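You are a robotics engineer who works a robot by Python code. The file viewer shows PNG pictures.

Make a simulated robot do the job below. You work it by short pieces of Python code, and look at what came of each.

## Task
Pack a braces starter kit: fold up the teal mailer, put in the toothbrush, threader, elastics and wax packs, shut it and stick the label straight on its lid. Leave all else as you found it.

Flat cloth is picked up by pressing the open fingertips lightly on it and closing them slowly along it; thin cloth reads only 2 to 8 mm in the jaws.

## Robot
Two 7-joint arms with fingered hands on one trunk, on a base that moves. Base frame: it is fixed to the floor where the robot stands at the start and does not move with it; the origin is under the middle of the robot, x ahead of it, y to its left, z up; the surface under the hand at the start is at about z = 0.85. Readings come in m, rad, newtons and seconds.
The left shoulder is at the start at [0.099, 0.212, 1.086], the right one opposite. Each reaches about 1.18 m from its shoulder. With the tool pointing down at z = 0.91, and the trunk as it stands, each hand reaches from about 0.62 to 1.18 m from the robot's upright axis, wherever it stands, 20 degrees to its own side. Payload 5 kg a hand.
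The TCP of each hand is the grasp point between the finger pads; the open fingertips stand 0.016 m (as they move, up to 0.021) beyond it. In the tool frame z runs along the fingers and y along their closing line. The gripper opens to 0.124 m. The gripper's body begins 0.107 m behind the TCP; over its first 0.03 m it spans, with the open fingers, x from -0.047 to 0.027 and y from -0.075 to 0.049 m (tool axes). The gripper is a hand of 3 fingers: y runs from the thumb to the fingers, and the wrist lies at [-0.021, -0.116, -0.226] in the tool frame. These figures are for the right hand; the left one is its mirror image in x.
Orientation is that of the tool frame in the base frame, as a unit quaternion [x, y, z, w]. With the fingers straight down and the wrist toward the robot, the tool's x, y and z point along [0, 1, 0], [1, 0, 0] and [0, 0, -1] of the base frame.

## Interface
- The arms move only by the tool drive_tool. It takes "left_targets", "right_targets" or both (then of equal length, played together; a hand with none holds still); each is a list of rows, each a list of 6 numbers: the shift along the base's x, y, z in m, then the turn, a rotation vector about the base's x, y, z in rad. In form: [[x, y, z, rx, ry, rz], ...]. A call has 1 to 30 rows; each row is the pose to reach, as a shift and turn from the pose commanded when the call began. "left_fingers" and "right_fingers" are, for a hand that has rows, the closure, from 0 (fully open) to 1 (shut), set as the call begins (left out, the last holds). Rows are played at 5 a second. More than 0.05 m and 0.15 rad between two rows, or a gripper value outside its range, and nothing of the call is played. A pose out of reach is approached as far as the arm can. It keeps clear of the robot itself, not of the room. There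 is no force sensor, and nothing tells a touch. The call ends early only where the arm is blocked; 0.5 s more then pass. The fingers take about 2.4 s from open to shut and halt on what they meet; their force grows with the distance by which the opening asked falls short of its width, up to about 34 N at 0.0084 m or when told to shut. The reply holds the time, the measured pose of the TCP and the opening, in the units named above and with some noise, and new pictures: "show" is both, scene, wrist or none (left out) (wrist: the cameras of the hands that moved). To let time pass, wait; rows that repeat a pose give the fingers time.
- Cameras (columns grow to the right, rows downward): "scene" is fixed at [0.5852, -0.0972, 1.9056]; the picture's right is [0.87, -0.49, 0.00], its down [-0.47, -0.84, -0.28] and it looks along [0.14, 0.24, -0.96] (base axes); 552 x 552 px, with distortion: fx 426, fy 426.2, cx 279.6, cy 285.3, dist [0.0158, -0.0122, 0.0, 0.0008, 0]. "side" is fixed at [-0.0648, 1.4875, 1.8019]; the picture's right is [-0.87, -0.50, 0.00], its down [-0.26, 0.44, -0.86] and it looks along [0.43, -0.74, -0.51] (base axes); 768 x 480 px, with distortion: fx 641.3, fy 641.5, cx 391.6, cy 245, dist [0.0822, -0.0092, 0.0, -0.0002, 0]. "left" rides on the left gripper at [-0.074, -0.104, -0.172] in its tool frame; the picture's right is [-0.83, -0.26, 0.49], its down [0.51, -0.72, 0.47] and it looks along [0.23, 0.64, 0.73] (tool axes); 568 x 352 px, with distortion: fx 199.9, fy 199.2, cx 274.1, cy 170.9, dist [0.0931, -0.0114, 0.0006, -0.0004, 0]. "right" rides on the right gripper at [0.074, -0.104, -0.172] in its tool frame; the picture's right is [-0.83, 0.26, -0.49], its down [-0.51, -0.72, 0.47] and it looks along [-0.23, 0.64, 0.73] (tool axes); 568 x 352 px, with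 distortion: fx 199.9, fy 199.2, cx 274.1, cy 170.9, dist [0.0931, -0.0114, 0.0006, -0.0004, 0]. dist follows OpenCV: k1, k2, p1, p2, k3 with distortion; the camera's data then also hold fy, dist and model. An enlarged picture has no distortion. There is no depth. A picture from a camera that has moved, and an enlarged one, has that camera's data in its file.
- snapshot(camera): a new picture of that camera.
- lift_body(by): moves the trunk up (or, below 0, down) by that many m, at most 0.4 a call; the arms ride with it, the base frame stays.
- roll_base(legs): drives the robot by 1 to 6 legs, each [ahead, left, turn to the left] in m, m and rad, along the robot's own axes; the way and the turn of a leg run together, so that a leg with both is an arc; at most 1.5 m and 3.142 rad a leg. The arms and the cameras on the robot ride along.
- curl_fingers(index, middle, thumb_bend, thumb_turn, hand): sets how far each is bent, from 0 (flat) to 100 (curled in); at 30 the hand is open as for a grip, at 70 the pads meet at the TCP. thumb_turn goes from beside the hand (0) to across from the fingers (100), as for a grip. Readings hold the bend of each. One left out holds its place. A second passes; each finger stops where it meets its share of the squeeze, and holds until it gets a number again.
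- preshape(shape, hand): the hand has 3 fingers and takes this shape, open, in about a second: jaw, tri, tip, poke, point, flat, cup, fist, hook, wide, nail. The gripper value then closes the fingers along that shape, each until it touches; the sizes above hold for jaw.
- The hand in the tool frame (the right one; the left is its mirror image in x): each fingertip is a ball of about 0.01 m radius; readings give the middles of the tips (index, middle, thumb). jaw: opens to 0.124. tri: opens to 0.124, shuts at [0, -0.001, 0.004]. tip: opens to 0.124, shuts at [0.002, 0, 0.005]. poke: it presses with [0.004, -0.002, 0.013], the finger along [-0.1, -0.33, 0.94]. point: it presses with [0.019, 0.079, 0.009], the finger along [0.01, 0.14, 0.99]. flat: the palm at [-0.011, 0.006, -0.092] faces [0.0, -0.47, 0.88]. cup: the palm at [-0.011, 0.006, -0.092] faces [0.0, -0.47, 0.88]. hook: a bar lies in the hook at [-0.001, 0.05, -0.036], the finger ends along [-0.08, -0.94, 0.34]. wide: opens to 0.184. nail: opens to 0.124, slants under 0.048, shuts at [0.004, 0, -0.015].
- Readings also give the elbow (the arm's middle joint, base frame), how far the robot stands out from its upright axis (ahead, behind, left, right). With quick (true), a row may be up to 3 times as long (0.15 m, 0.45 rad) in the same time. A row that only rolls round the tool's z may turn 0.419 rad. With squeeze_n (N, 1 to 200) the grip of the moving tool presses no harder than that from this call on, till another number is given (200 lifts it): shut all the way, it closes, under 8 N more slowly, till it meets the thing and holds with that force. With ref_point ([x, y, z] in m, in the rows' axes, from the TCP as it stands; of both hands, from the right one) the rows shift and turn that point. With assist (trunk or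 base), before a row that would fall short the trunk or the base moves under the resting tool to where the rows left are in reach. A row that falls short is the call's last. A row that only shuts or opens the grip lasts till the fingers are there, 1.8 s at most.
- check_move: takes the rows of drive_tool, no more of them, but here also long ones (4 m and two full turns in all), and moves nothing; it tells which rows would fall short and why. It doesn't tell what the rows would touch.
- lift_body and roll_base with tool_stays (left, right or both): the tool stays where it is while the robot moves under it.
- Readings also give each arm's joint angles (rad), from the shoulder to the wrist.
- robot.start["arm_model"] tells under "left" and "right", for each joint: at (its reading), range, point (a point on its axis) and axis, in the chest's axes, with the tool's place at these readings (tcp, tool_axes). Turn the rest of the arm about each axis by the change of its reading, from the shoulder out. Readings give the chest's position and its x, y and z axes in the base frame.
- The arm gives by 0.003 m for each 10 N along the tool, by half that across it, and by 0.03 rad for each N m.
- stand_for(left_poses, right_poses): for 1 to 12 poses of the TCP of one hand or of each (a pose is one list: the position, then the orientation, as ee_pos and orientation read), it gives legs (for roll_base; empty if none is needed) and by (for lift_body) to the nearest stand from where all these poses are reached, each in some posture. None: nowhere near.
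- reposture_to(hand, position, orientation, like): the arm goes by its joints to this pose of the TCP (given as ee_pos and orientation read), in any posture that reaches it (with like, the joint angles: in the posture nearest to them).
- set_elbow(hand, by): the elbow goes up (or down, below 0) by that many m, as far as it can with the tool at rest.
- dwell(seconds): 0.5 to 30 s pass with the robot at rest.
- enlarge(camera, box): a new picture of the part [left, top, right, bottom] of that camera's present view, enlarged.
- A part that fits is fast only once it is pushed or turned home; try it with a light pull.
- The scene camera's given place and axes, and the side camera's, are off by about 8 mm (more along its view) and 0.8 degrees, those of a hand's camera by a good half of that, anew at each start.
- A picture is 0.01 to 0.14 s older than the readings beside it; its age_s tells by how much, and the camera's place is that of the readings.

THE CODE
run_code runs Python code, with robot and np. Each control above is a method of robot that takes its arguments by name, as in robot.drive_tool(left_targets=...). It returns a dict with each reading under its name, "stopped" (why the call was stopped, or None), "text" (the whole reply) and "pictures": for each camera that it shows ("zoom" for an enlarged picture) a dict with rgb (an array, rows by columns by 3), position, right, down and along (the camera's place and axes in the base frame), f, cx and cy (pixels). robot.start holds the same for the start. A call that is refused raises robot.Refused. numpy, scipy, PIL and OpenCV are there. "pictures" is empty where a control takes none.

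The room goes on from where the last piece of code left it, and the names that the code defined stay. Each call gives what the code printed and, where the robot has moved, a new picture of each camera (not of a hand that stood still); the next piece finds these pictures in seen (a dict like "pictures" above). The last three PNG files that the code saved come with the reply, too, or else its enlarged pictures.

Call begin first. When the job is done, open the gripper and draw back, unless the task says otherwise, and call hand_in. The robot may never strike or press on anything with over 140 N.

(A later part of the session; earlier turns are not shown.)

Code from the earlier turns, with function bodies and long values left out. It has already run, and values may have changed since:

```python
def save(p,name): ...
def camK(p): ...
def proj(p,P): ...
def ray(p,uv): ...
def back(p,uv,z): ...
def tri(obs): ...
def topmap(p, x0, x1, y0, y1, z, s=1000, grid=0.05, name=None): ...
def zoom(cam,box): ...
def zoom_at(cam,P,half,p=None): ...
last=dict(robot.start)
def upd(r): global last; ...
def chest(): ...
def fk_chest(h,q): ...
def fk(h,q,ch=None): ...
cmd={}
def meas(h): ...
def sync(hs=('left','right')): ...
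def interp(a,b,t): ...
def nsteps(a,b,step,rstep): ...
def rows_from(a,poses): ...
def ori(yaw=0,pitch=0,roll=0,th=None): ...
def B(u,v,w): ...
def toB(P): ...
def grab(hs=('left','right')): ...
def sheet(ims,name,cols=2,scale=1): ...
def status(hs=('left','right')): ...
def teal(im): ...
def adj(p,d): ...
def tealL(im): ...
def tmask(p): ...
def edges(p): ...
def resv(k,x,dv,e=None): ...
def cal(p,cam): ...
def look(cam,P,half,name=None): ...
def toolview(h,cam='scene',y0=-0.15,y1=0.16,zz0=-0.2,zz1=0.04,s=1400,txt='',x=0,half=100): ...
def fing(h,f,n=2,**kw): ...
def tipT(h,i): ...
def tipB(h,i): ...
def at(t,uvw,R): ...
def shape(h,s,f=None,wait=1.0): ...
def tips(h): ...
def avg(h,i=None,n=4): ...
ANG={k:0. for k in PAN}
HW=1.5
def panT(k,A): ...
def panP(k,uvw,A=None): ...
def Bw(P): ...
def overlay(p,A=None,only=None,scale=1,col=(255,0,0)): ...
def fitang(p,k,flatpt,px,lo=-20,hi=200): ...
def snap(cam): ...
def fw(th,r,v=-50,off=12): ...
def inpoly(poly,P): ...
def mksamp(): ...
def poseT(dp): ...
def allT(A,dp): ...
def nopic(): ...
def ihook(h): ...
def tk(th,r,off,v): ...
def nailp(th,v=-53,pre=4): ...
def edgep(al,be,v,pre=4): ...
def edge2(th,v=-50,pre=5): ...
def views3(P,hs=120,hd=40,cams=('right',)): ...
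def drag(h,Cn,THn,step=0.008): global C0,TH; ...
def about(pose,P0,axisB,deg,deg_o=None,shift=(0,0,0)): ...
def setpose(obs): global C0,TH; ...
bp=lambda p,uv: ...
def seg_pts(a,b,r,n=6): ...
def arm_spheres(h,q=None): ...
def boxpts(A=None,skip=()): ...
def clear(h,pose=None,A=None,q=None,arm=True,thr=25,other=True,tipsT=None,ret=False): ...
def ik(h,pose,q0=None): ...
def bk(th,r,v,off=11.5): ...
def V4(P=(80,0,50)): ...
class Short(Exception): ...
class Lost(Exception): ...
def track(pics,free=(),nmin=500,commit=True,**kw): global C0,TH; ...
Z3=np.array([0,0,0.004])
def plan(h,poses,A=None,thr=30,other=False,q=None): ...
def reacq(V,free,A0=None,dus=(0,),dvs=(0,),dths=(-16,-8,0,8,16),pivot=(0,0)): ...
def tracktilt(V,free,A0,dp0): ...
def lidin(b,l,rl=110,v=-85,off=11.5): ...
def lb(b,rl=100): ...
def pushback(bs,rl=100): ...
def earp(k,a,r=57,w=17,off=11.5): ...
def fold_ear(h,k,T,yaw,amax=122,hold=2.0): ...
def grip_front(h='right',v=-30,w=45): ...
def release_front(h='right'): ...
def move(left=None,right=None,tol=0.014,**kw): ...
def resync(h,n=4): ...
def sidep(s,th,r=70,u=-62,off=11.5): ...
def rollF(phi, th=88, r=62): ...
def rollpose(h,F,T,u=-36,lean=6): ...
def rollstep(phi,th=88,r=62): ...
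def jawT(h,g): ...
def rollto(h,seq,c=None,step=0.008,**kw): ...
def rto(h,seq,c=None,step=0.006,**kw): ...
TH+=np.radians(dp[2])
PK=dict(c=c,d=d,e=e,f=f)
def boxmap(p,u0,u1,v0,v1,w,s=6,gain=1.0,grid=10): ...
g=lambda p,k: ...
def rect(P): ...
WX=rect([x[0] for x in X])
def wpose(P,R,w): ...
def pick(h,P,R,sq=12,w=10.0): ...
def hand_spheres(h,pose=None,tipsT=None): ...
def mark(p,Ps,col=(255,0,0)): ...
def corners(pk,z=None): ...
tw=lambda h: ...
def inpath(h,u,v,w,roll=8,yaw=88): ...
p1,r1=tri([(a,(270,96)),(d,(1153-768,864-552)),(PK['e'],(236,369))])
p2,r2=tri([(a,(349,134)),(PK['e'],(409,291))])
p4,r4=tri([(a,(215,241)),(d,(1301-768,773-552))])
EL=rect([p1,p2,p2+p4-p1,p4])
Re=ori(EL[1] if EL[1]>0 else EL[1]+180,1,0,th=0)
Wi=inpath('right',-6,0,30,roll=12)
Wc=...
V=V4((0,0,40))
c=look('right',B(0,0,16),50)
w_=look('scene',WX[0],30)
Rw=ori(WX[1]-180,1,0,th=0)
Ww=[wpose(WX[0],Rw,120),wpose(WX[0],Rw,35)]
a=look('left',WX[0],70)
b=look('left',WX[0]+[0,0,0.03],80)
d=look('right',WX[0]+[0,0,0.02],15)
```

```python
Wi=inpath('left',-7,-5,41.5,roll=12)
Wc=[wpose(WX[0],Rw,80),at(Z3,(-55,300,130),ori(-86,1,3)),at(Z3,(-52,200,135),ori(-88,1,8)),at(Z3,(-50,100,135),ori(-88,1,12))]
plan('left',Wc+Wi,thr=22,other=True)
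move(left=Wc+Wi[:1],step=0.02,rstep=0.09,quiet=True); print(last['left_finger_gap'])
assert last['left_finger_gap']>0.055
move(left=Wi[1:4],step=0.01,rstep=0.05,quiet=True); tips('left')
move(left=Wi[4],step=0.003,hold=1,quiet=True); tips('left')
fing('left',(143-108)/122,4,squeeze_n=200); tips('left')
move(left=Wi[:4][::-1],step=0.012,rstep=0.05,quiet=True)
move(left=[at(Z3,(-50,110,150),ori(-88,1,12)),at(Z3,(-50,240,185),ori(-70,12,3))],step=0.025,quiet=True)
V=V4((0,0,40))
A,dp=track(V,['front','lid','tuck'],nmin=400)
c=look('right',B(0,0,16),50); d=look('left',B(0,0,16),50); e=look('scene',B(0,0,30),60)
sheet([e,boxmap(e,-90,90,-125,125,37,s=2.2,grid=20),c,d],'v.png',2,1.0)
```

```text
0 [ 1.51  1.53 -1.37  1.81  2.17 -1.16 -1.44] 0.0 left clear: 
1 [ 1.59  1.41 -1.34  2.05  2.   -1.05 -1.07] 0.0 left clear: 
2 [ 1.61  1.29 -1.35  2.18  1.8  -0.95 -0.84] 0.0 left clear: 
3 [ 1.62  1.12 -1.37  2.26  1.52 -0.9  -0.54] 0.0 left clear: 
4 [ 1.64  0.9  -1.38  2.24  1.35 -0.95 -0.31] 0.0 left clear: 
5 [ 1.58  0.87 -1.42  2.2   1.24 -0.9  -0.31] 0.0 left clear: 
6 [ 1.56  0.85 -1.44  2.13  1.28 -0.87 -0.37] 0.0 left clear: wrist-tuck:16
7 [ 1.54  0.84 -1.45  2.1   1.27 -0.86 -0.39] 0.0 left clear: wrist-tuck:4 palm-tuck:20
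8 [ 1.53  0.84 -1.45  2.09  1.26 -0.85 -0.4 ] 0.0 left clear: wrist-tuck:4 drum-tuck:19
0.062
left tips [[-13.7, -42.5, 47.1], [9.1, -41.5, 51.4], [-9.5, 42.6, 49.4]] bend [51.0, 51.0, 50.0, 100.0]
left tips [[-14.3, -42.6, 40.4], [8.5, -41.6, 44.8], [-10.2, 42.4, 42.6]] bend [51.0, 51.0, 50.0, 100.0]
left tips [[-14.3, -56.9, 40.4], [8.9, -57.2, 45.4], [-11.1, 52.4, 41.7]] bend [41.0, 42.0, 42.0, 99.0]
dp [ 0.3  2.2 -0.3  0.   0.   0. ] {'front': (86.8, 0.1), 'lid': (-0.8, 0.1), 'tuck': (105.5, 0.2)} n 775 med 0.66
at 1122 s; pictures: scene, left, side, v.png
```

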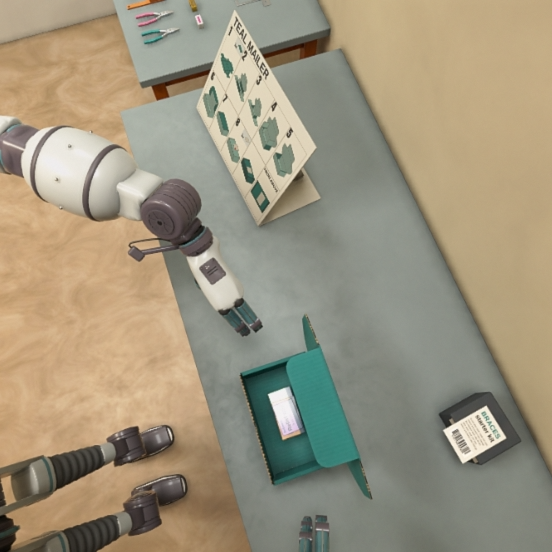

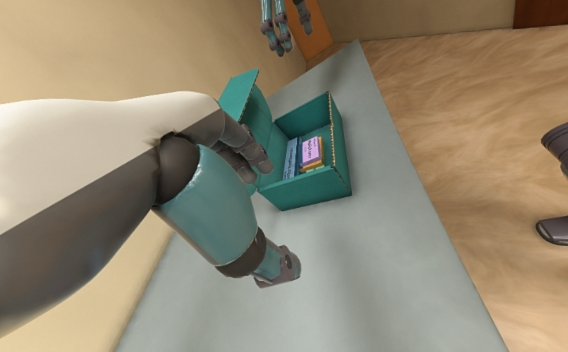

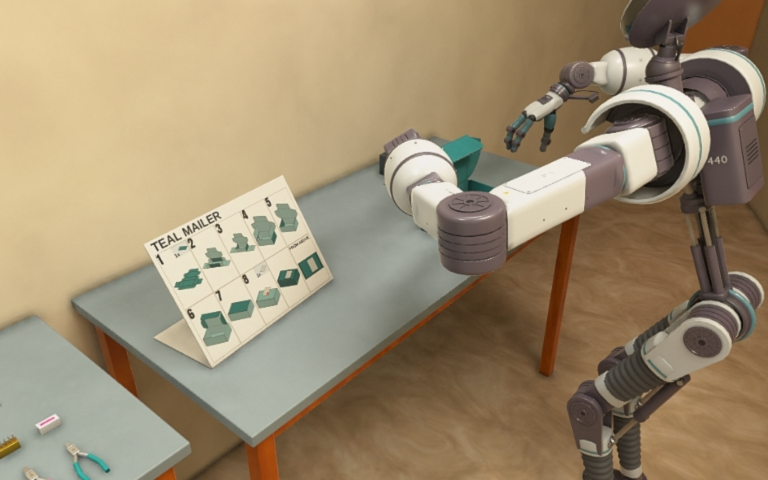

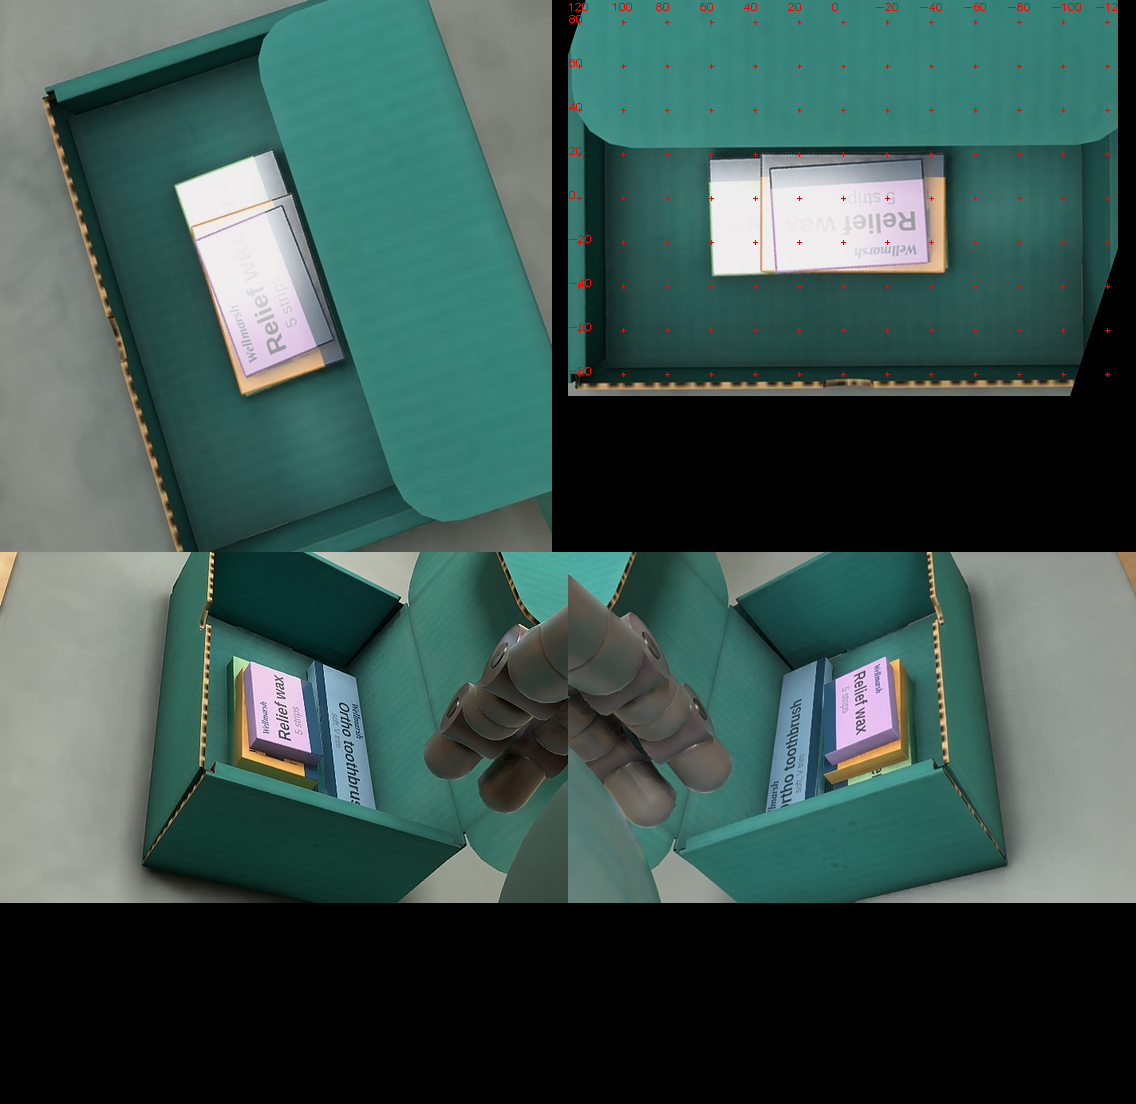

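```python
shape('right','point',wait=1.5)
print(last['right_fingertips'],last['right_bend'])
TPt={'right':np.array(last['right_fingertips'][0])}
def dustP(h,th,r=47,hh=58,off=11.5,A=None):
    A=dict(A or ANG); k='dustL' if h=='left' else 'dustR'; s=1 if h=='left' else -1; A[k]=th
    return panP(k,np.array([[161.3+hh,s*(110.3+r),HW-off]]),A)[0]
def dustpose(h,th,**kw):
    s=1 if h=='left' else -1
    yaw=np.interp(th,[0,60,135],[92,88,72]); pt=np.interp(th,[0,50,110,140],[18,28,48,50]); ro=np.interp(th,[0,60],[-9,0])
    return at(TPt[h],dustP(h,th,**kw),ori(-s*yaw,pt,s*ro))
for th in (-20,0,30,60,90,115,135):
    ps=dustpose('right',th); q,e,er=ik('right',ps); print(th,np.round(dustP('right',th)),np.round(q,2),round(e,1),end=' '); clear('right',ps,dict(ANG,dustR=max(th,0)),q=q,thr=25,other=False)
def holdpose(h,vf,w,u=-32,g=80,roll=0):
    s=1 if h=='left' else -1
    return at(np.array([0,g/2000,0.0045]),(u,s*vf,w),ori(-s*90,-5,s*roll))
for w in (120,60,13):
    ps=holdpose('left',80,w); q,e,er=ik('left',ps); print(np.round(q,2),end=' '); clear('left',ps,q=q,thr=25,tipsT=jawT('left',80),other=False)
nopic()
```

```text
[[0.0191, 0.0775, 0.0004], [-0.0139, -0.0092, -0.0698], [0.023, 0.0365, -0.0332]] [28.0, 100.0, 100.0, 87.0]
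-20 [ 112. -151.  141.] [ 1.47  0.85 -1.11  1.41  2.19 -1.32 -1.19] 0.0 right clear: index-dustR:16 thumb-dustR:19
0 [  97. -157.  142.] [ 1.46  0.89 -1.11  1.46  2.2  -1.31 -1.19] 0.0 right clear: index-dustR:1 thumb-dustR:13
30 [  72. -157.  143.] [ 1.34  0.98 -1.05  1.59  2.26 -1.15 -1.25] 0.0 right clear: index-dustR:1
60 [  50. -144.  144.] [ 1.18  1.04 -0.95  1.71  2.33 -0.99 -1.35] 0.0 right clear: index-dustR:1
90 [  38. -122.  145.] [ 0.94  1.02 -0.77  1.79  2.41 -0.84 -1.43] 0.0 right clear: index-dustR:1
115 [  38. -101.  145.] [ 0.75  0.93 -0.6   1.83  2.39 -0.75 -1.46] 0.0 right clear: index-dustR:1
135 [ 44. -85. 145.] [ 0.69  0.89 -0.55  1.87  2.33 -0.66 -1.42] 0.0 right clear: index-dustR:1
[ 1.68  1.03 -1.4   2.08  1.73 -1.11 -0.63] left clear: palm-tuck:17 middle-tuck:22
[ 1.6   1.02 -1.44  2.05  1.66 -1.04 -0.67] left clear: index-inL:20 middle-inL:20 index-topL:23 middle-topL:23 thumb-efL:24 thumb-sideL:25 thumb-topL:25
[ 1.55  1.   -1.47  2.01  1.61 -0.99 -0.7 ] left clear: index-base:1 middle-base:1 index-table:2 middle-table:2 thumb-table:6 thumb-efL:18 thumb-sideL:18 thumb-topL:18 index-inL:21 middle-inL:21 palm-inL:23 palm-topL:24
at 1125 s; pictures: scene, right, side, n.png
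```

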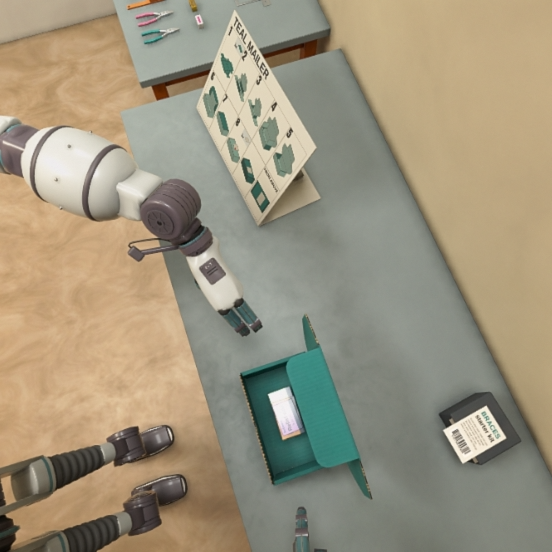

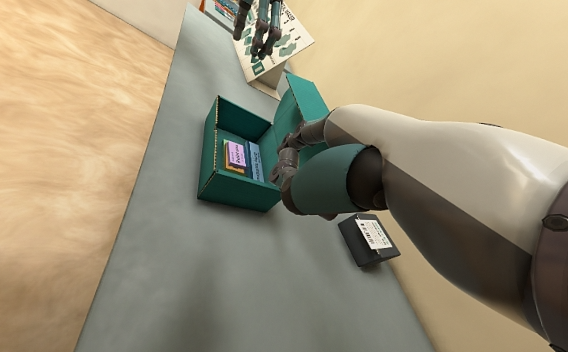

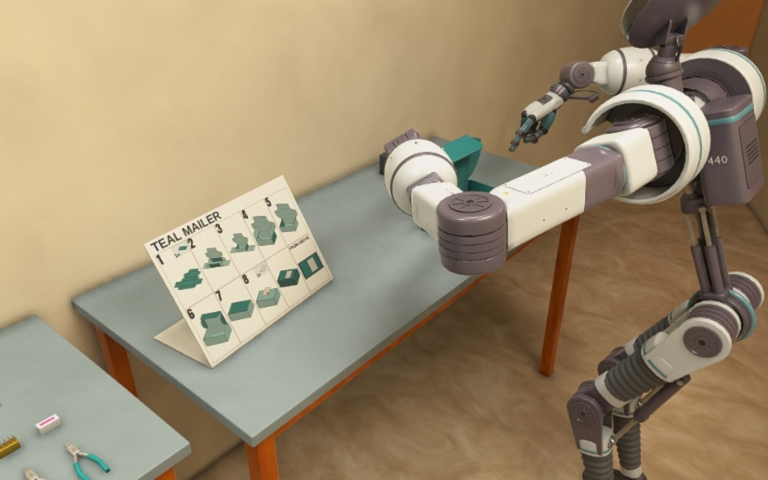

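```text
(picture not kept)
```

```python
move(left=[holdpose('left',100,135,u=-42),holdpose('left',82,115,u=-40)],lf=(143-80)/122,step=0.02,hold=2,quiet=True)
move(left=holdpose('left',82,24,u=-34),step=0.012,quiet=True); tips('left')
move(left=holdpose('left',82,7.5,u=-34),step=0.004,hold=2,quiet=True); tips('left'); print(np.round(toB(meas('left')[0])-toB(cmd['left'][0]),1))
ps=dustpose('right',-20); off=B(0,-70,10)-B(0,0,0)
Wp=[at(TPt['right'],(20,-235,170),ori(85,15,0)),(ps[0]+off,ps[1]),ps]
plan('right',Wp,thr=40)
move(right=Wp,step=0.02,hold=1,quiet=True); tips('right')
V=V4((40,-40,100))
A,dp=track(V,['lid','tuck','dustR'],commit=False)
sheet([overlay(v,A) for v in V],'v.png',2,1.0)
```

```text
left tips [[-43.8, 84.2, 21.8], [-19.6, 82.7, 22.6], [-36.3, 163.5, 30.6]] bend [51.0, 50.0, 50.0, 100.0]
left tips [[-45.0, 82.8, 12.8], [-20.6, 80.6, 12.4], [-36.4, 161.7, 18.8]] bend [52.0, 51.0, 50.0, 100.0]
[-2.  -0.8  3.9]
0 [ 1.41  1.26 -1.11  1.84  2.2  -1.05 -1.15] 0.0 right clear: 
1 [ 1.51  0.93 -1.15  1.35  2.26 -1.39 -1.28] 0.0 right clear: index-dustR:32
2 [ 1.5   0.87 -1.17  1.41  2.22 -1.3  -1.21] 0.0 right clear: index-dustR:14 thumb-dustR:16 index-lid:37
right tips [[112.2, -149.3, 141.6], [159.0, -250.0, 176.3], [115.2, -198.6, 161.3]] bend [28.0, 100.0, 100.0, 87.0]
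dp [ 1.6 -1.9  0.1  0.   0.   0. ] {'lid': (0.6, 0.1), 'tuck': (103.4, 0.1), 'dustR': (-2.3, 0.2)} n 669 med 0.72
at 1135 s; pictures: scene, right, left, side, v.png
```

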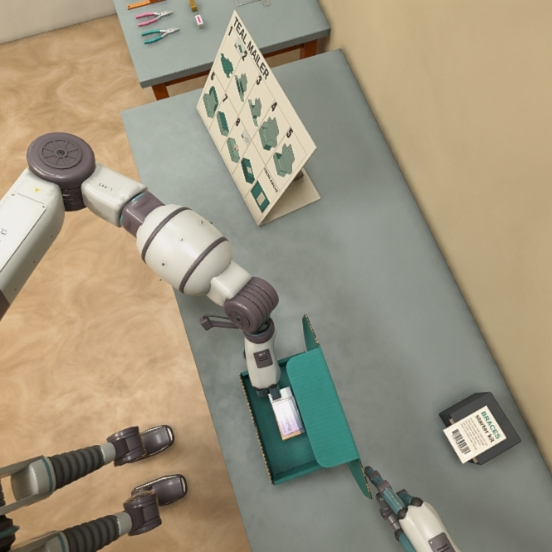

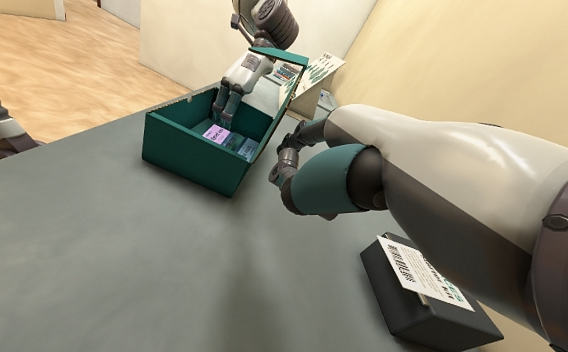

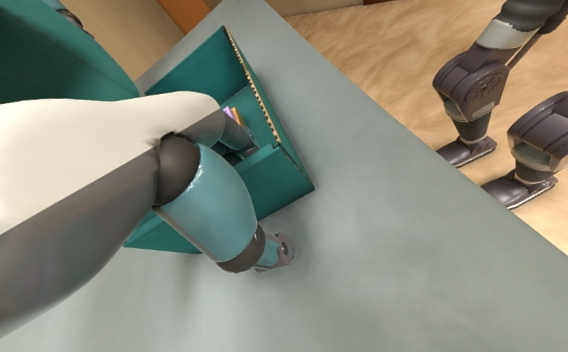

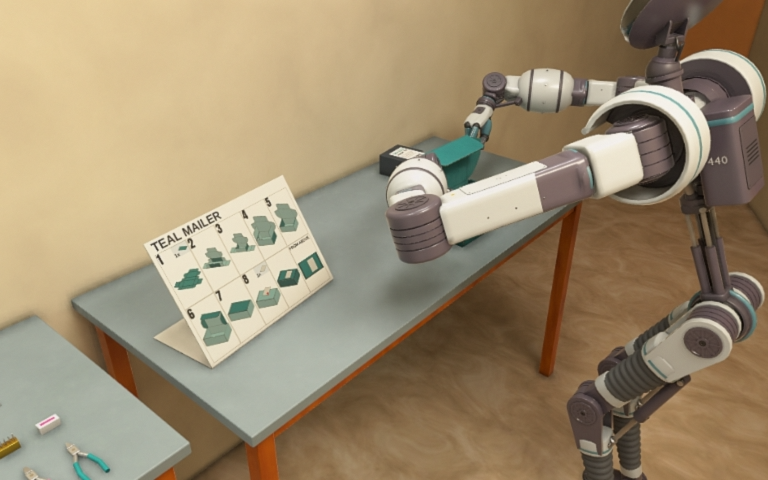

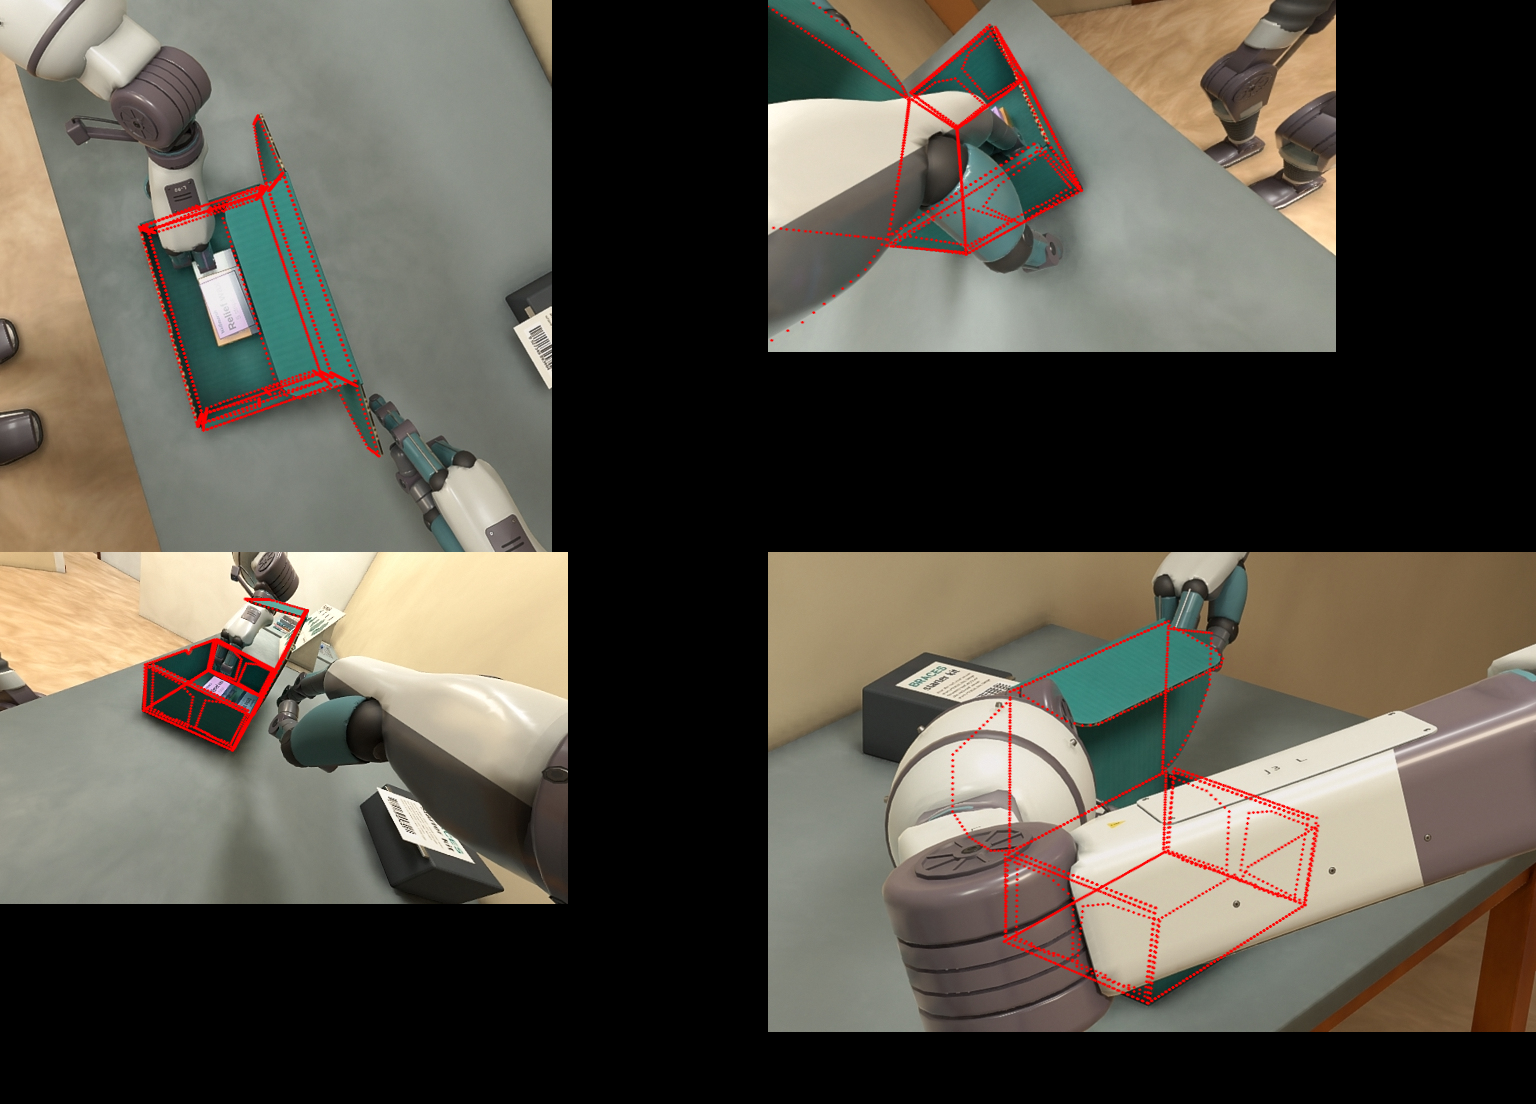

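```python
C0=B(dp[0],dp[1],0); TH+=np.radians(dp[2]); ANG.update(A)
p,R=cmd['left']; move(left=(p-[0,0,0.002],R),quiet=True)
move(right=[dustpose('right',t) for t in (0,12,24,35)],step=0.005,rstep=0.05,hold=1,quiet=True); tips('right'); print(np.round(dustP('right',35)))
V=V4((40,-40,100))
A,dp=track(V,['back','lid','tuck','dustR'],A0=dict(ANG,dustR=28,lid=3),commit=False)
sheet([overlay(v,A) for v in V],'v.png',2,1.0)
```

```text
right tips [[65.7, -154.9, 142.5], [101.9, -262.6, 167.6], [63.4, -206.3, 155.9]] bend [28.0, 100.0, 100.0, 87.0]
[  66. -155.  143.]
dp [-0.8  1.5 -0.2  0.   0.   0. ] {'back': (93.4, 0.3), 'lid': (3.6, 0.4), 'tuck': (97.1, 1.0), 'dustR': (6.4, 0.4)} n 444 med 0.64
at 1139 s; pictures: scene, right, side, v.png
```

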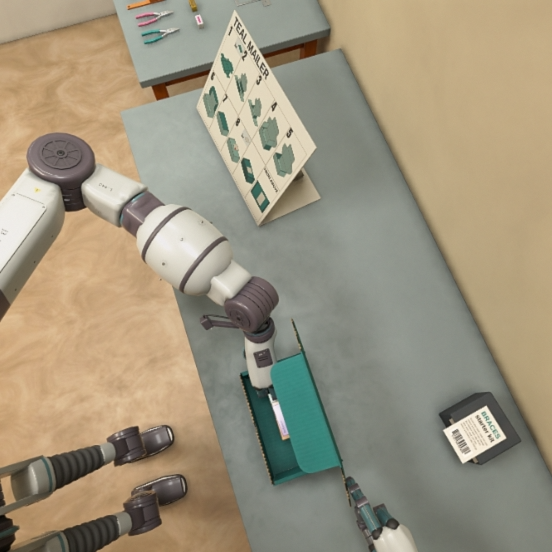

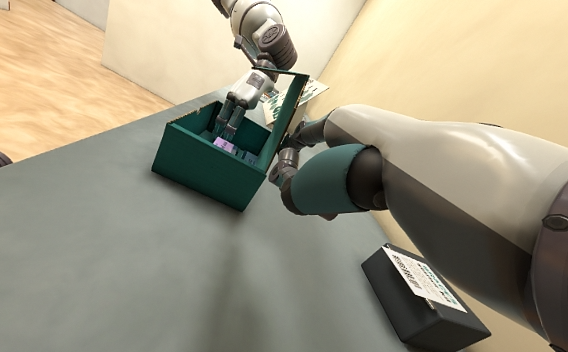

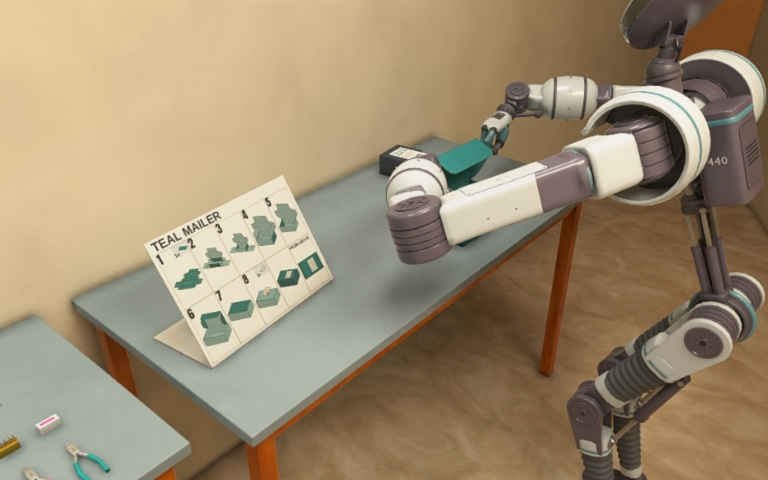

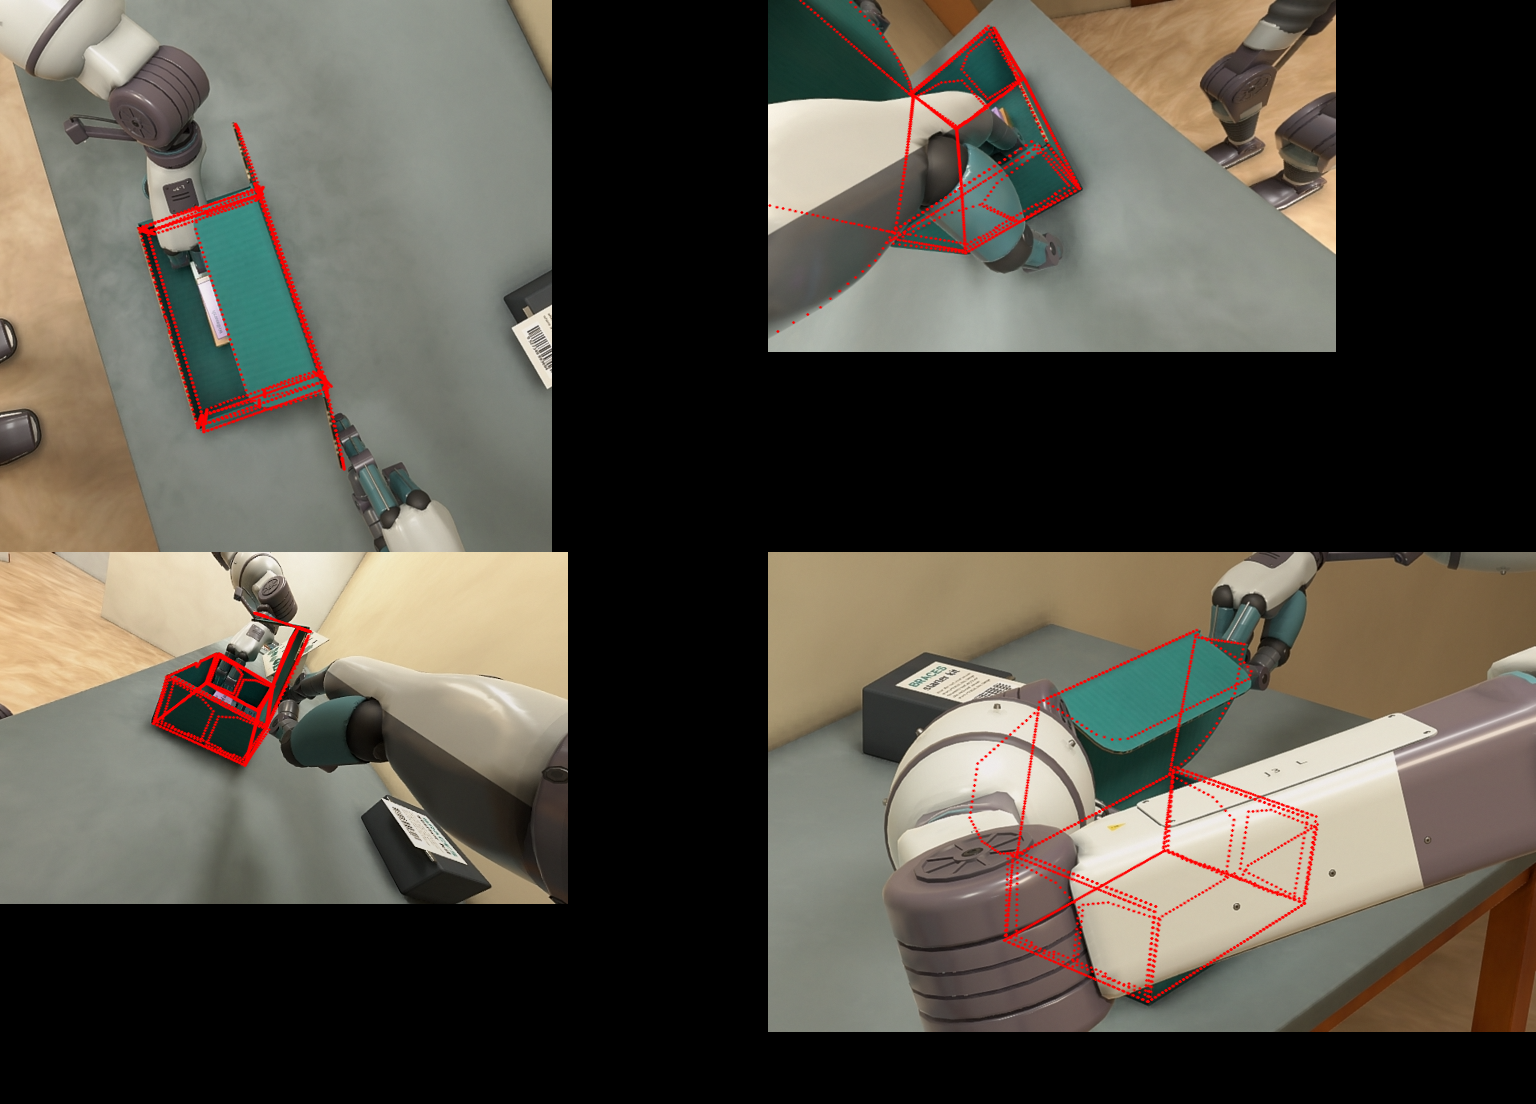

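```python
ANG.update(back=92.5,lid=4.5)
kw=dict(r=54,hh=49)
move(right=[dustpose('right',t,**kw) for t in (4,15,28,40)],step=0.005,rstep=0.05,hold=1,quiet=True); tips('right'); print(np.round(dustP('right',40,**kw)))
V=V4((40,-40,100))
for d0 in (20,33):
    A,dp=track(V,['lid','tuck','dustR'],A0=dict(ANG,dustR=d0,lid=8,tuck=105),commit=False)
sheet([overlay(v,A) for v in V],'v.png',2,1.0)
```

```text
right tips [[44.1, -160.4, 133.1], [77.7, -268.4, 155.4], [40.0, -211.3, 144.8]] bend [28.0, 100.0, 100.0, 87.0]
[  43. -159.  130.]
dp [-6.8 -3.9 -3.5  0.   0.   0. ] {'lid': (11.1, 0.1), 'tuck': (102.2, 0.2), 'dustR': (15.9, 0.3)} n 575 med 0.72
dp [-7.9 -3.7 -4.   0.   0.   0. ] {'lid': (11.2, 0.1), 'tuck': (102.1, 0.2), 'dustR': (13.5, 0.3)} n 586 med 0.77
at 1142 s; pictures: scene, right, side, v.png
```

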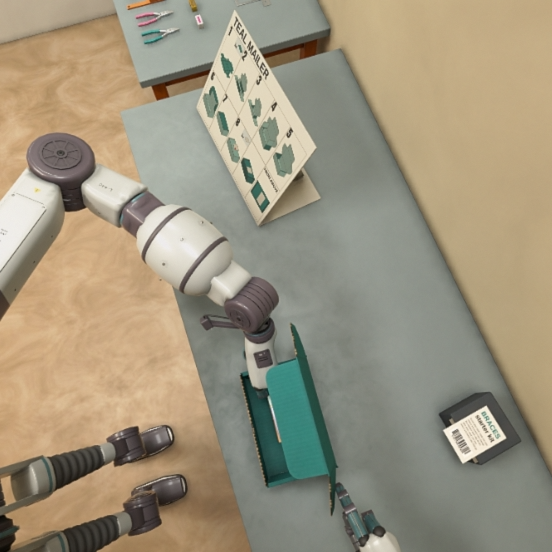

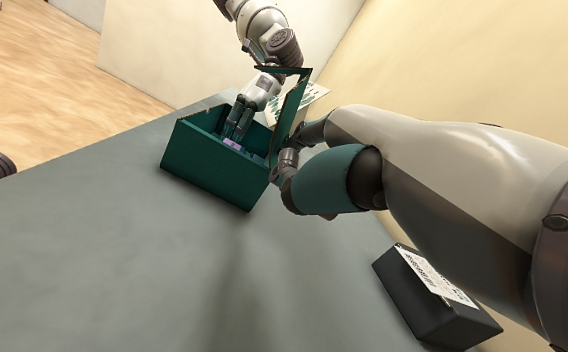

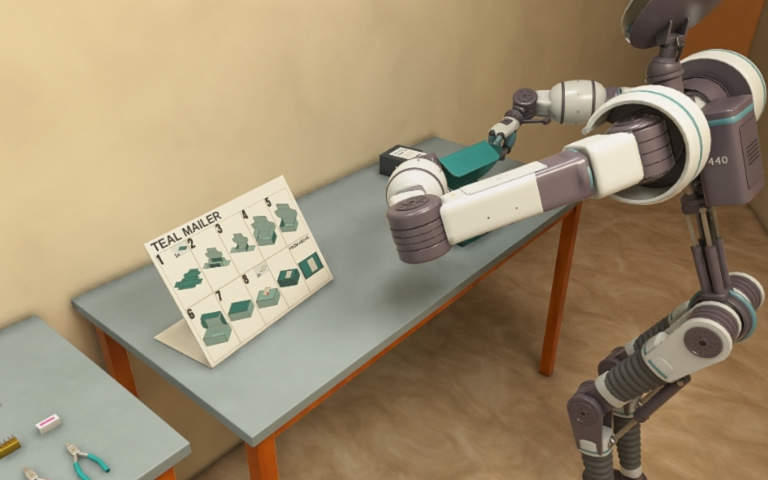

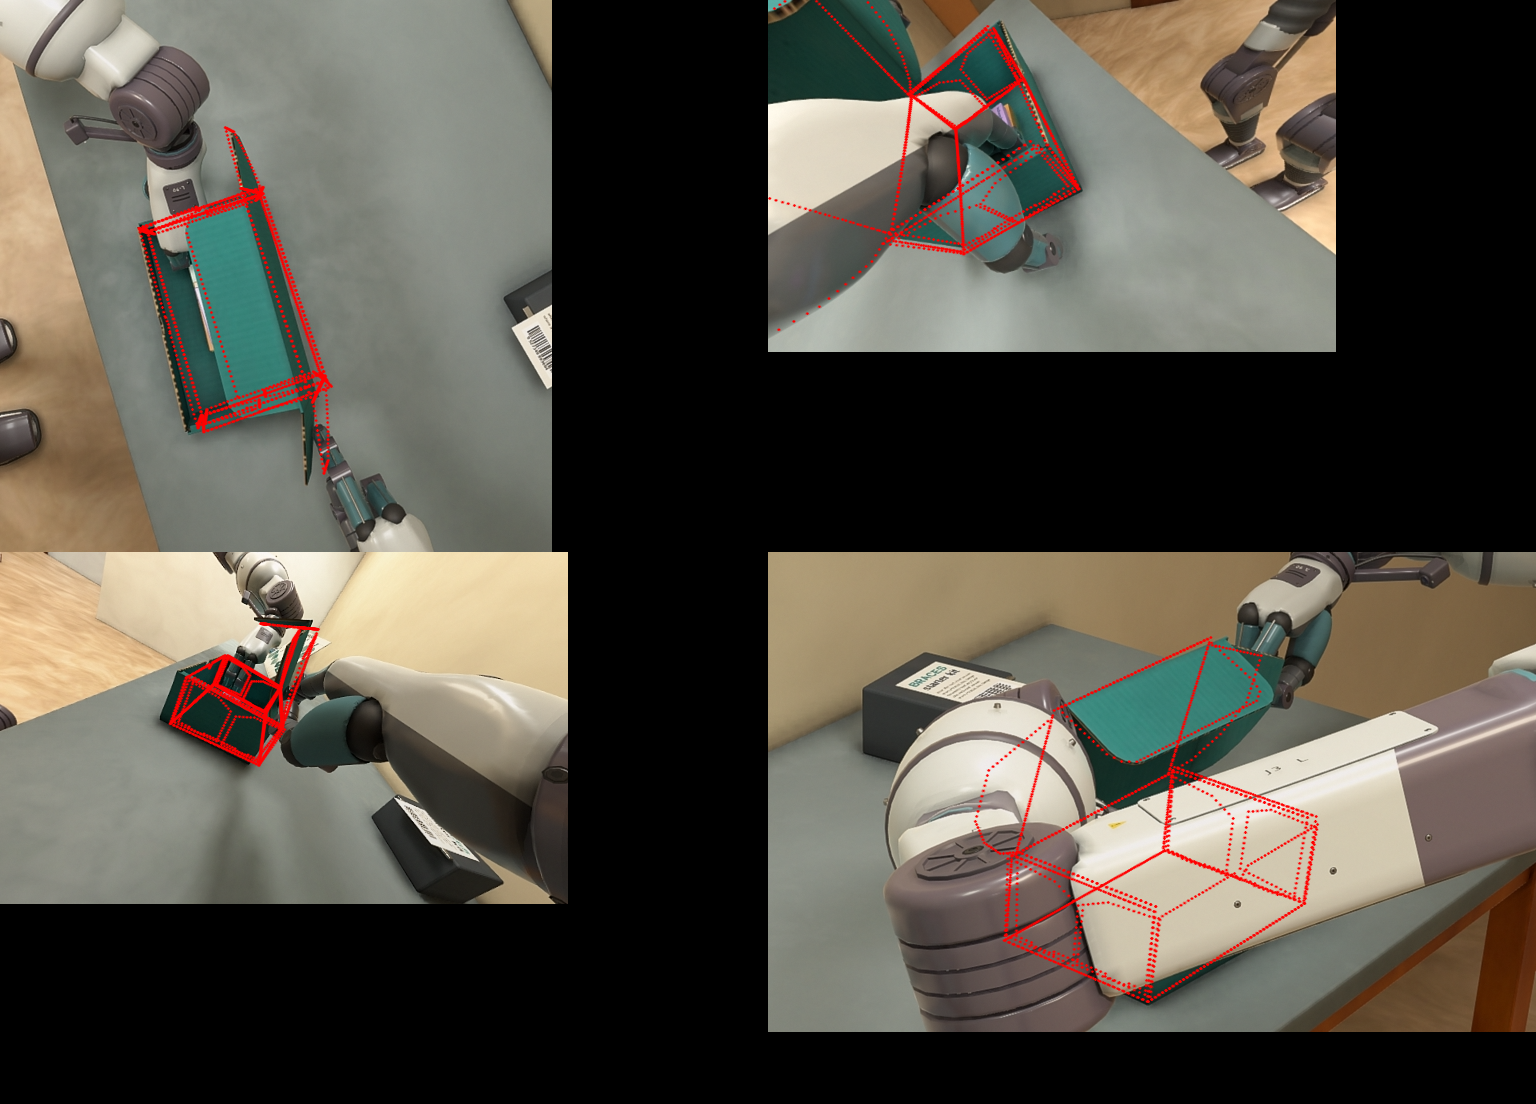

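```python
p,R=cmd['right']
move(right=[(p+(B(25,0,3)-B(0,0,0)),R),(p+(B(45,-25,8)-B(0,0,0)),R),(p+(B(50,-70,15)-B(0,0,0)),R)],step=0.008,hold=2,quiet=True)
V=V4((40,-40,100))
for l0 in (3,8):
    A,dp=track(V,['back','lid','tuck','dustR'],A0=dict(ANG,dustR=5,lid=l0,back=90,tuck=105),commit=False,dp0=np.array([-7,-4,-4,0,0,0.]))
C0=B(dp[0],dp[1],0); TH+=np.radians(dp[2]); ANG.update(A)
sheet([overlay(v,A) for v in V],'v.png',2,1.0)
```

```text
dp [-6.9 -4.3 -2.9  0.   0.   0. ] {'back': (95.2, 0.2), 'lid': (0.7, 0.4), 'tuck': (105.3, 0.2), 'dustR': (3.4, 0.3)} n 631 med 0.54
dp [-6.9 -4.3 -3.   0.   0.   0. ] {'back': (95.1, 0.2), 'lid': (0.7, 0.4), 'tuck': (105.3, 0.2), 'dustR': (3.4, 0.3)} n 632 med 0.55
at 1146 s; pictures: scene, right, side, v.png
```

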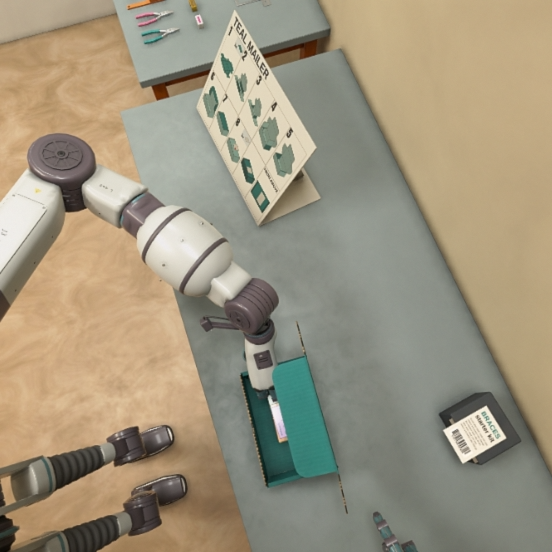

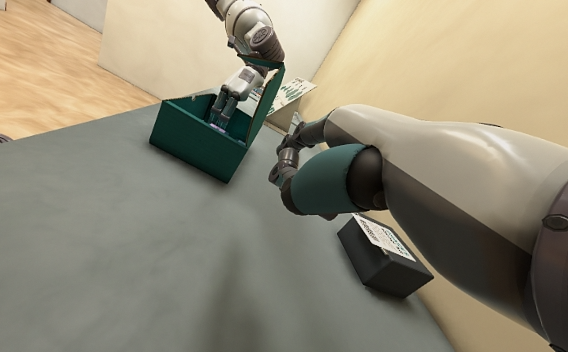

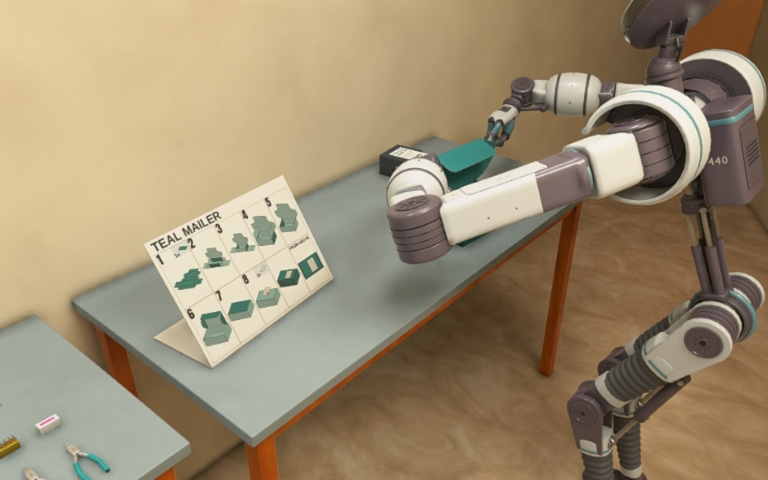

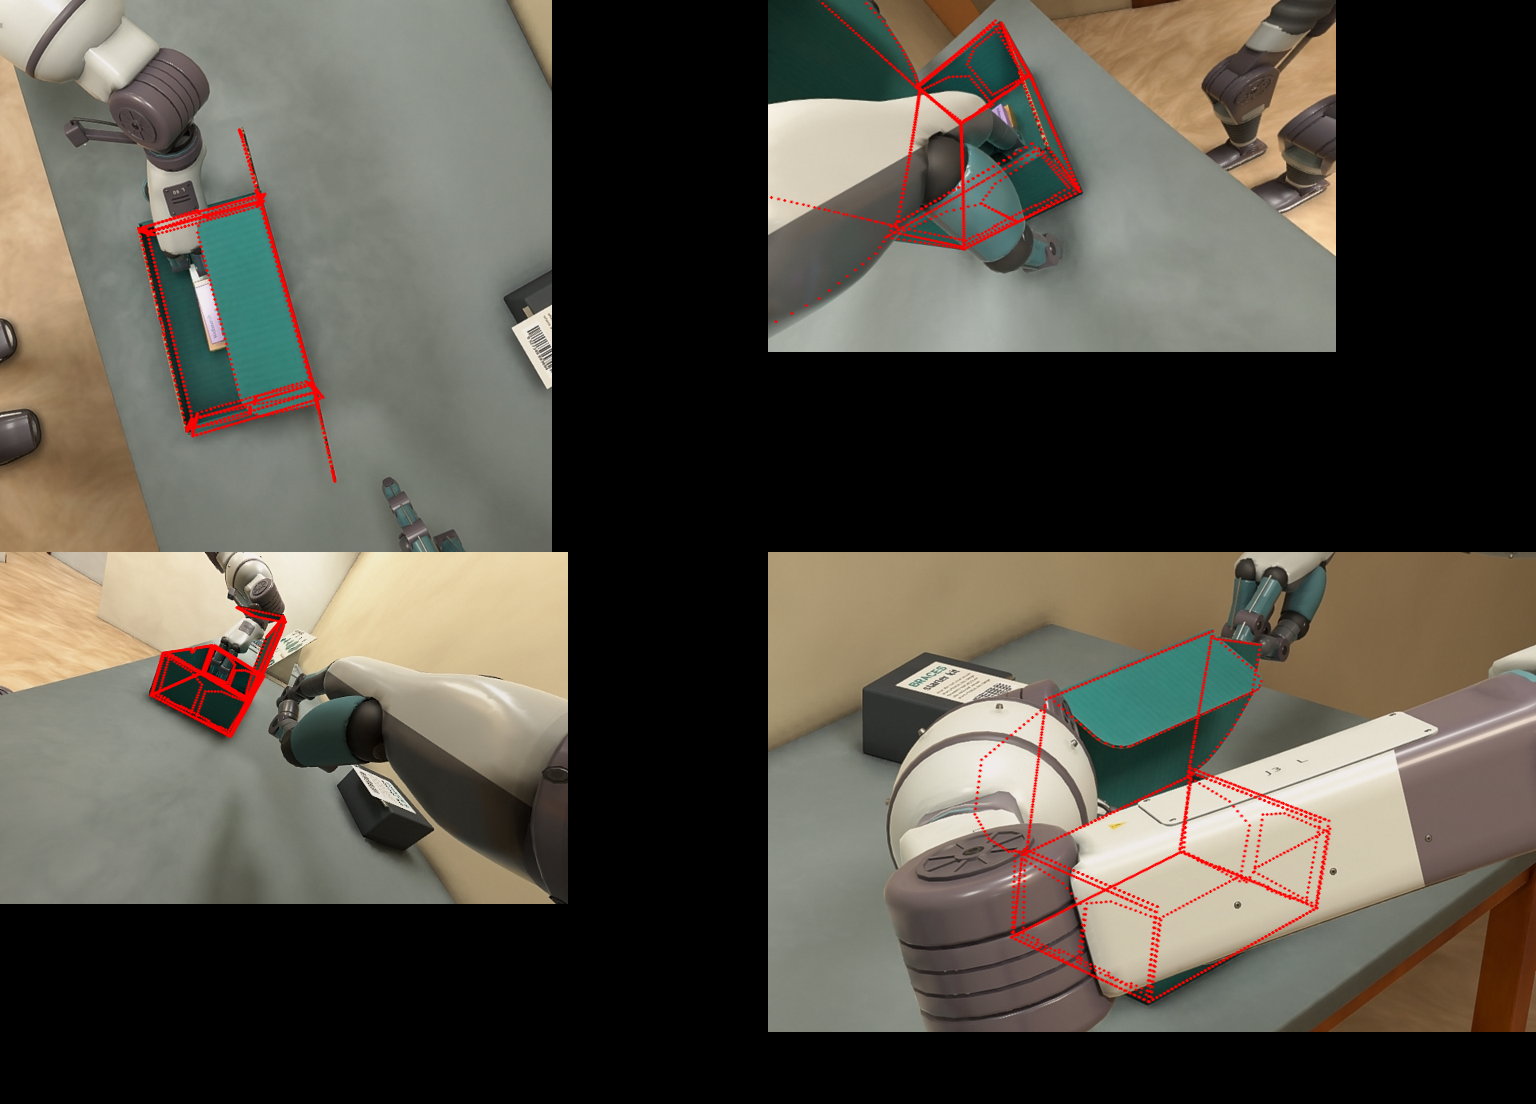

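```python
p,R=cmd['left']; tips('left')
Wp=[(p+[0,0,0.014],R),holdpose('left',84,50,u=-42,roll=4),holdpose('left',86,112,u=-52,roll=10),holdpose('left',86,135,u=-62,roll=12)]
plan('left',Wp,thr=20)
move(left=Wp[0],step=0.005,quiet=True)
move(left=Wp[1:],step=0.012,quiet=True)
V=V4((20,0,80))
A,dp=track(V,['front','back','lid','tuck','dustR'])
e=look('scene',B(0,0,30),60)
def pilepose(h,u,v,w,roll,yaw=85):
    s=1 if h=='left' else -1
    return at(Z3,(u,v,w),ori(-s*yaw,1,s*roll))
for A_ in (ANG,dict(ANG,back=87.5,lid=0)):
  for ro in (8,11,14):
    ps=pilepose('left',-12,-8,47,ro); clear('left',ps,A_,thr=22,tipsT=jawT('left',40),other=False)
sheet([overlay(v,A) for v in V[:3]]+[boxmap(e,-90,90,-125,125,37,s=2.2,grid=20)],'v.png',2,1.0)
```

```text
left tips [[-42.3, 82.4, 12.8], [-19.4, 84.5, 13.0], [-39.3, 163.9, 18.8]] bend [51.0, 51.0, 50.0, 100.0]
0 [ 1.55  1.01 -1.46  2.03  1.62 -1.   -0.7 ] 0.0 left clear: index-base:7 middle-base:8 index-table:9 middle-table:9 middle-inL:13 thumb-table:14 index-inL:15 middle-sideL:19 middle-topL:19
1 [ 1.58  1.04 -1.44  2.1   1.6  -1.   -0.71] 0.0 left clear: middle-inL:15 index-inL:16 index-front:18
2 [ 1.64  1.11 -1.39  2.22  1.57 -1.01 -0.66] 0.0 left clear: 
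3 [ 1.66  1.13 -1.37  2.27  1.56 -1.02 -0.64] 0.0 left clear: 
dp [-3.   2.4 -0.8  0.   0.   0. ] {'front': (88.8, 0.1), 'back': (91.5, 0.4), 'lid': (4.5, 0.6), 'tuck': (103.0, 0.3), 'dustR': (3.1, 0.3)} n 585 med 0.58
left clear: wrist-tuck:-20 palm-tuck:-11 drum-tuck:12
left clear: wrist-tuck:-14 palm-tuck:-3 drum-tuck:17
left clear: wrist-tuck:-6 palm-tuck:5
left clear: wrist-tuck:-2 drum-tuck:17 palm-tuck:17
left clear: wrist-tuck:7
left clear: wrist-tuck:16
at 1150 s; pictures: scene, left, side, v.png
```

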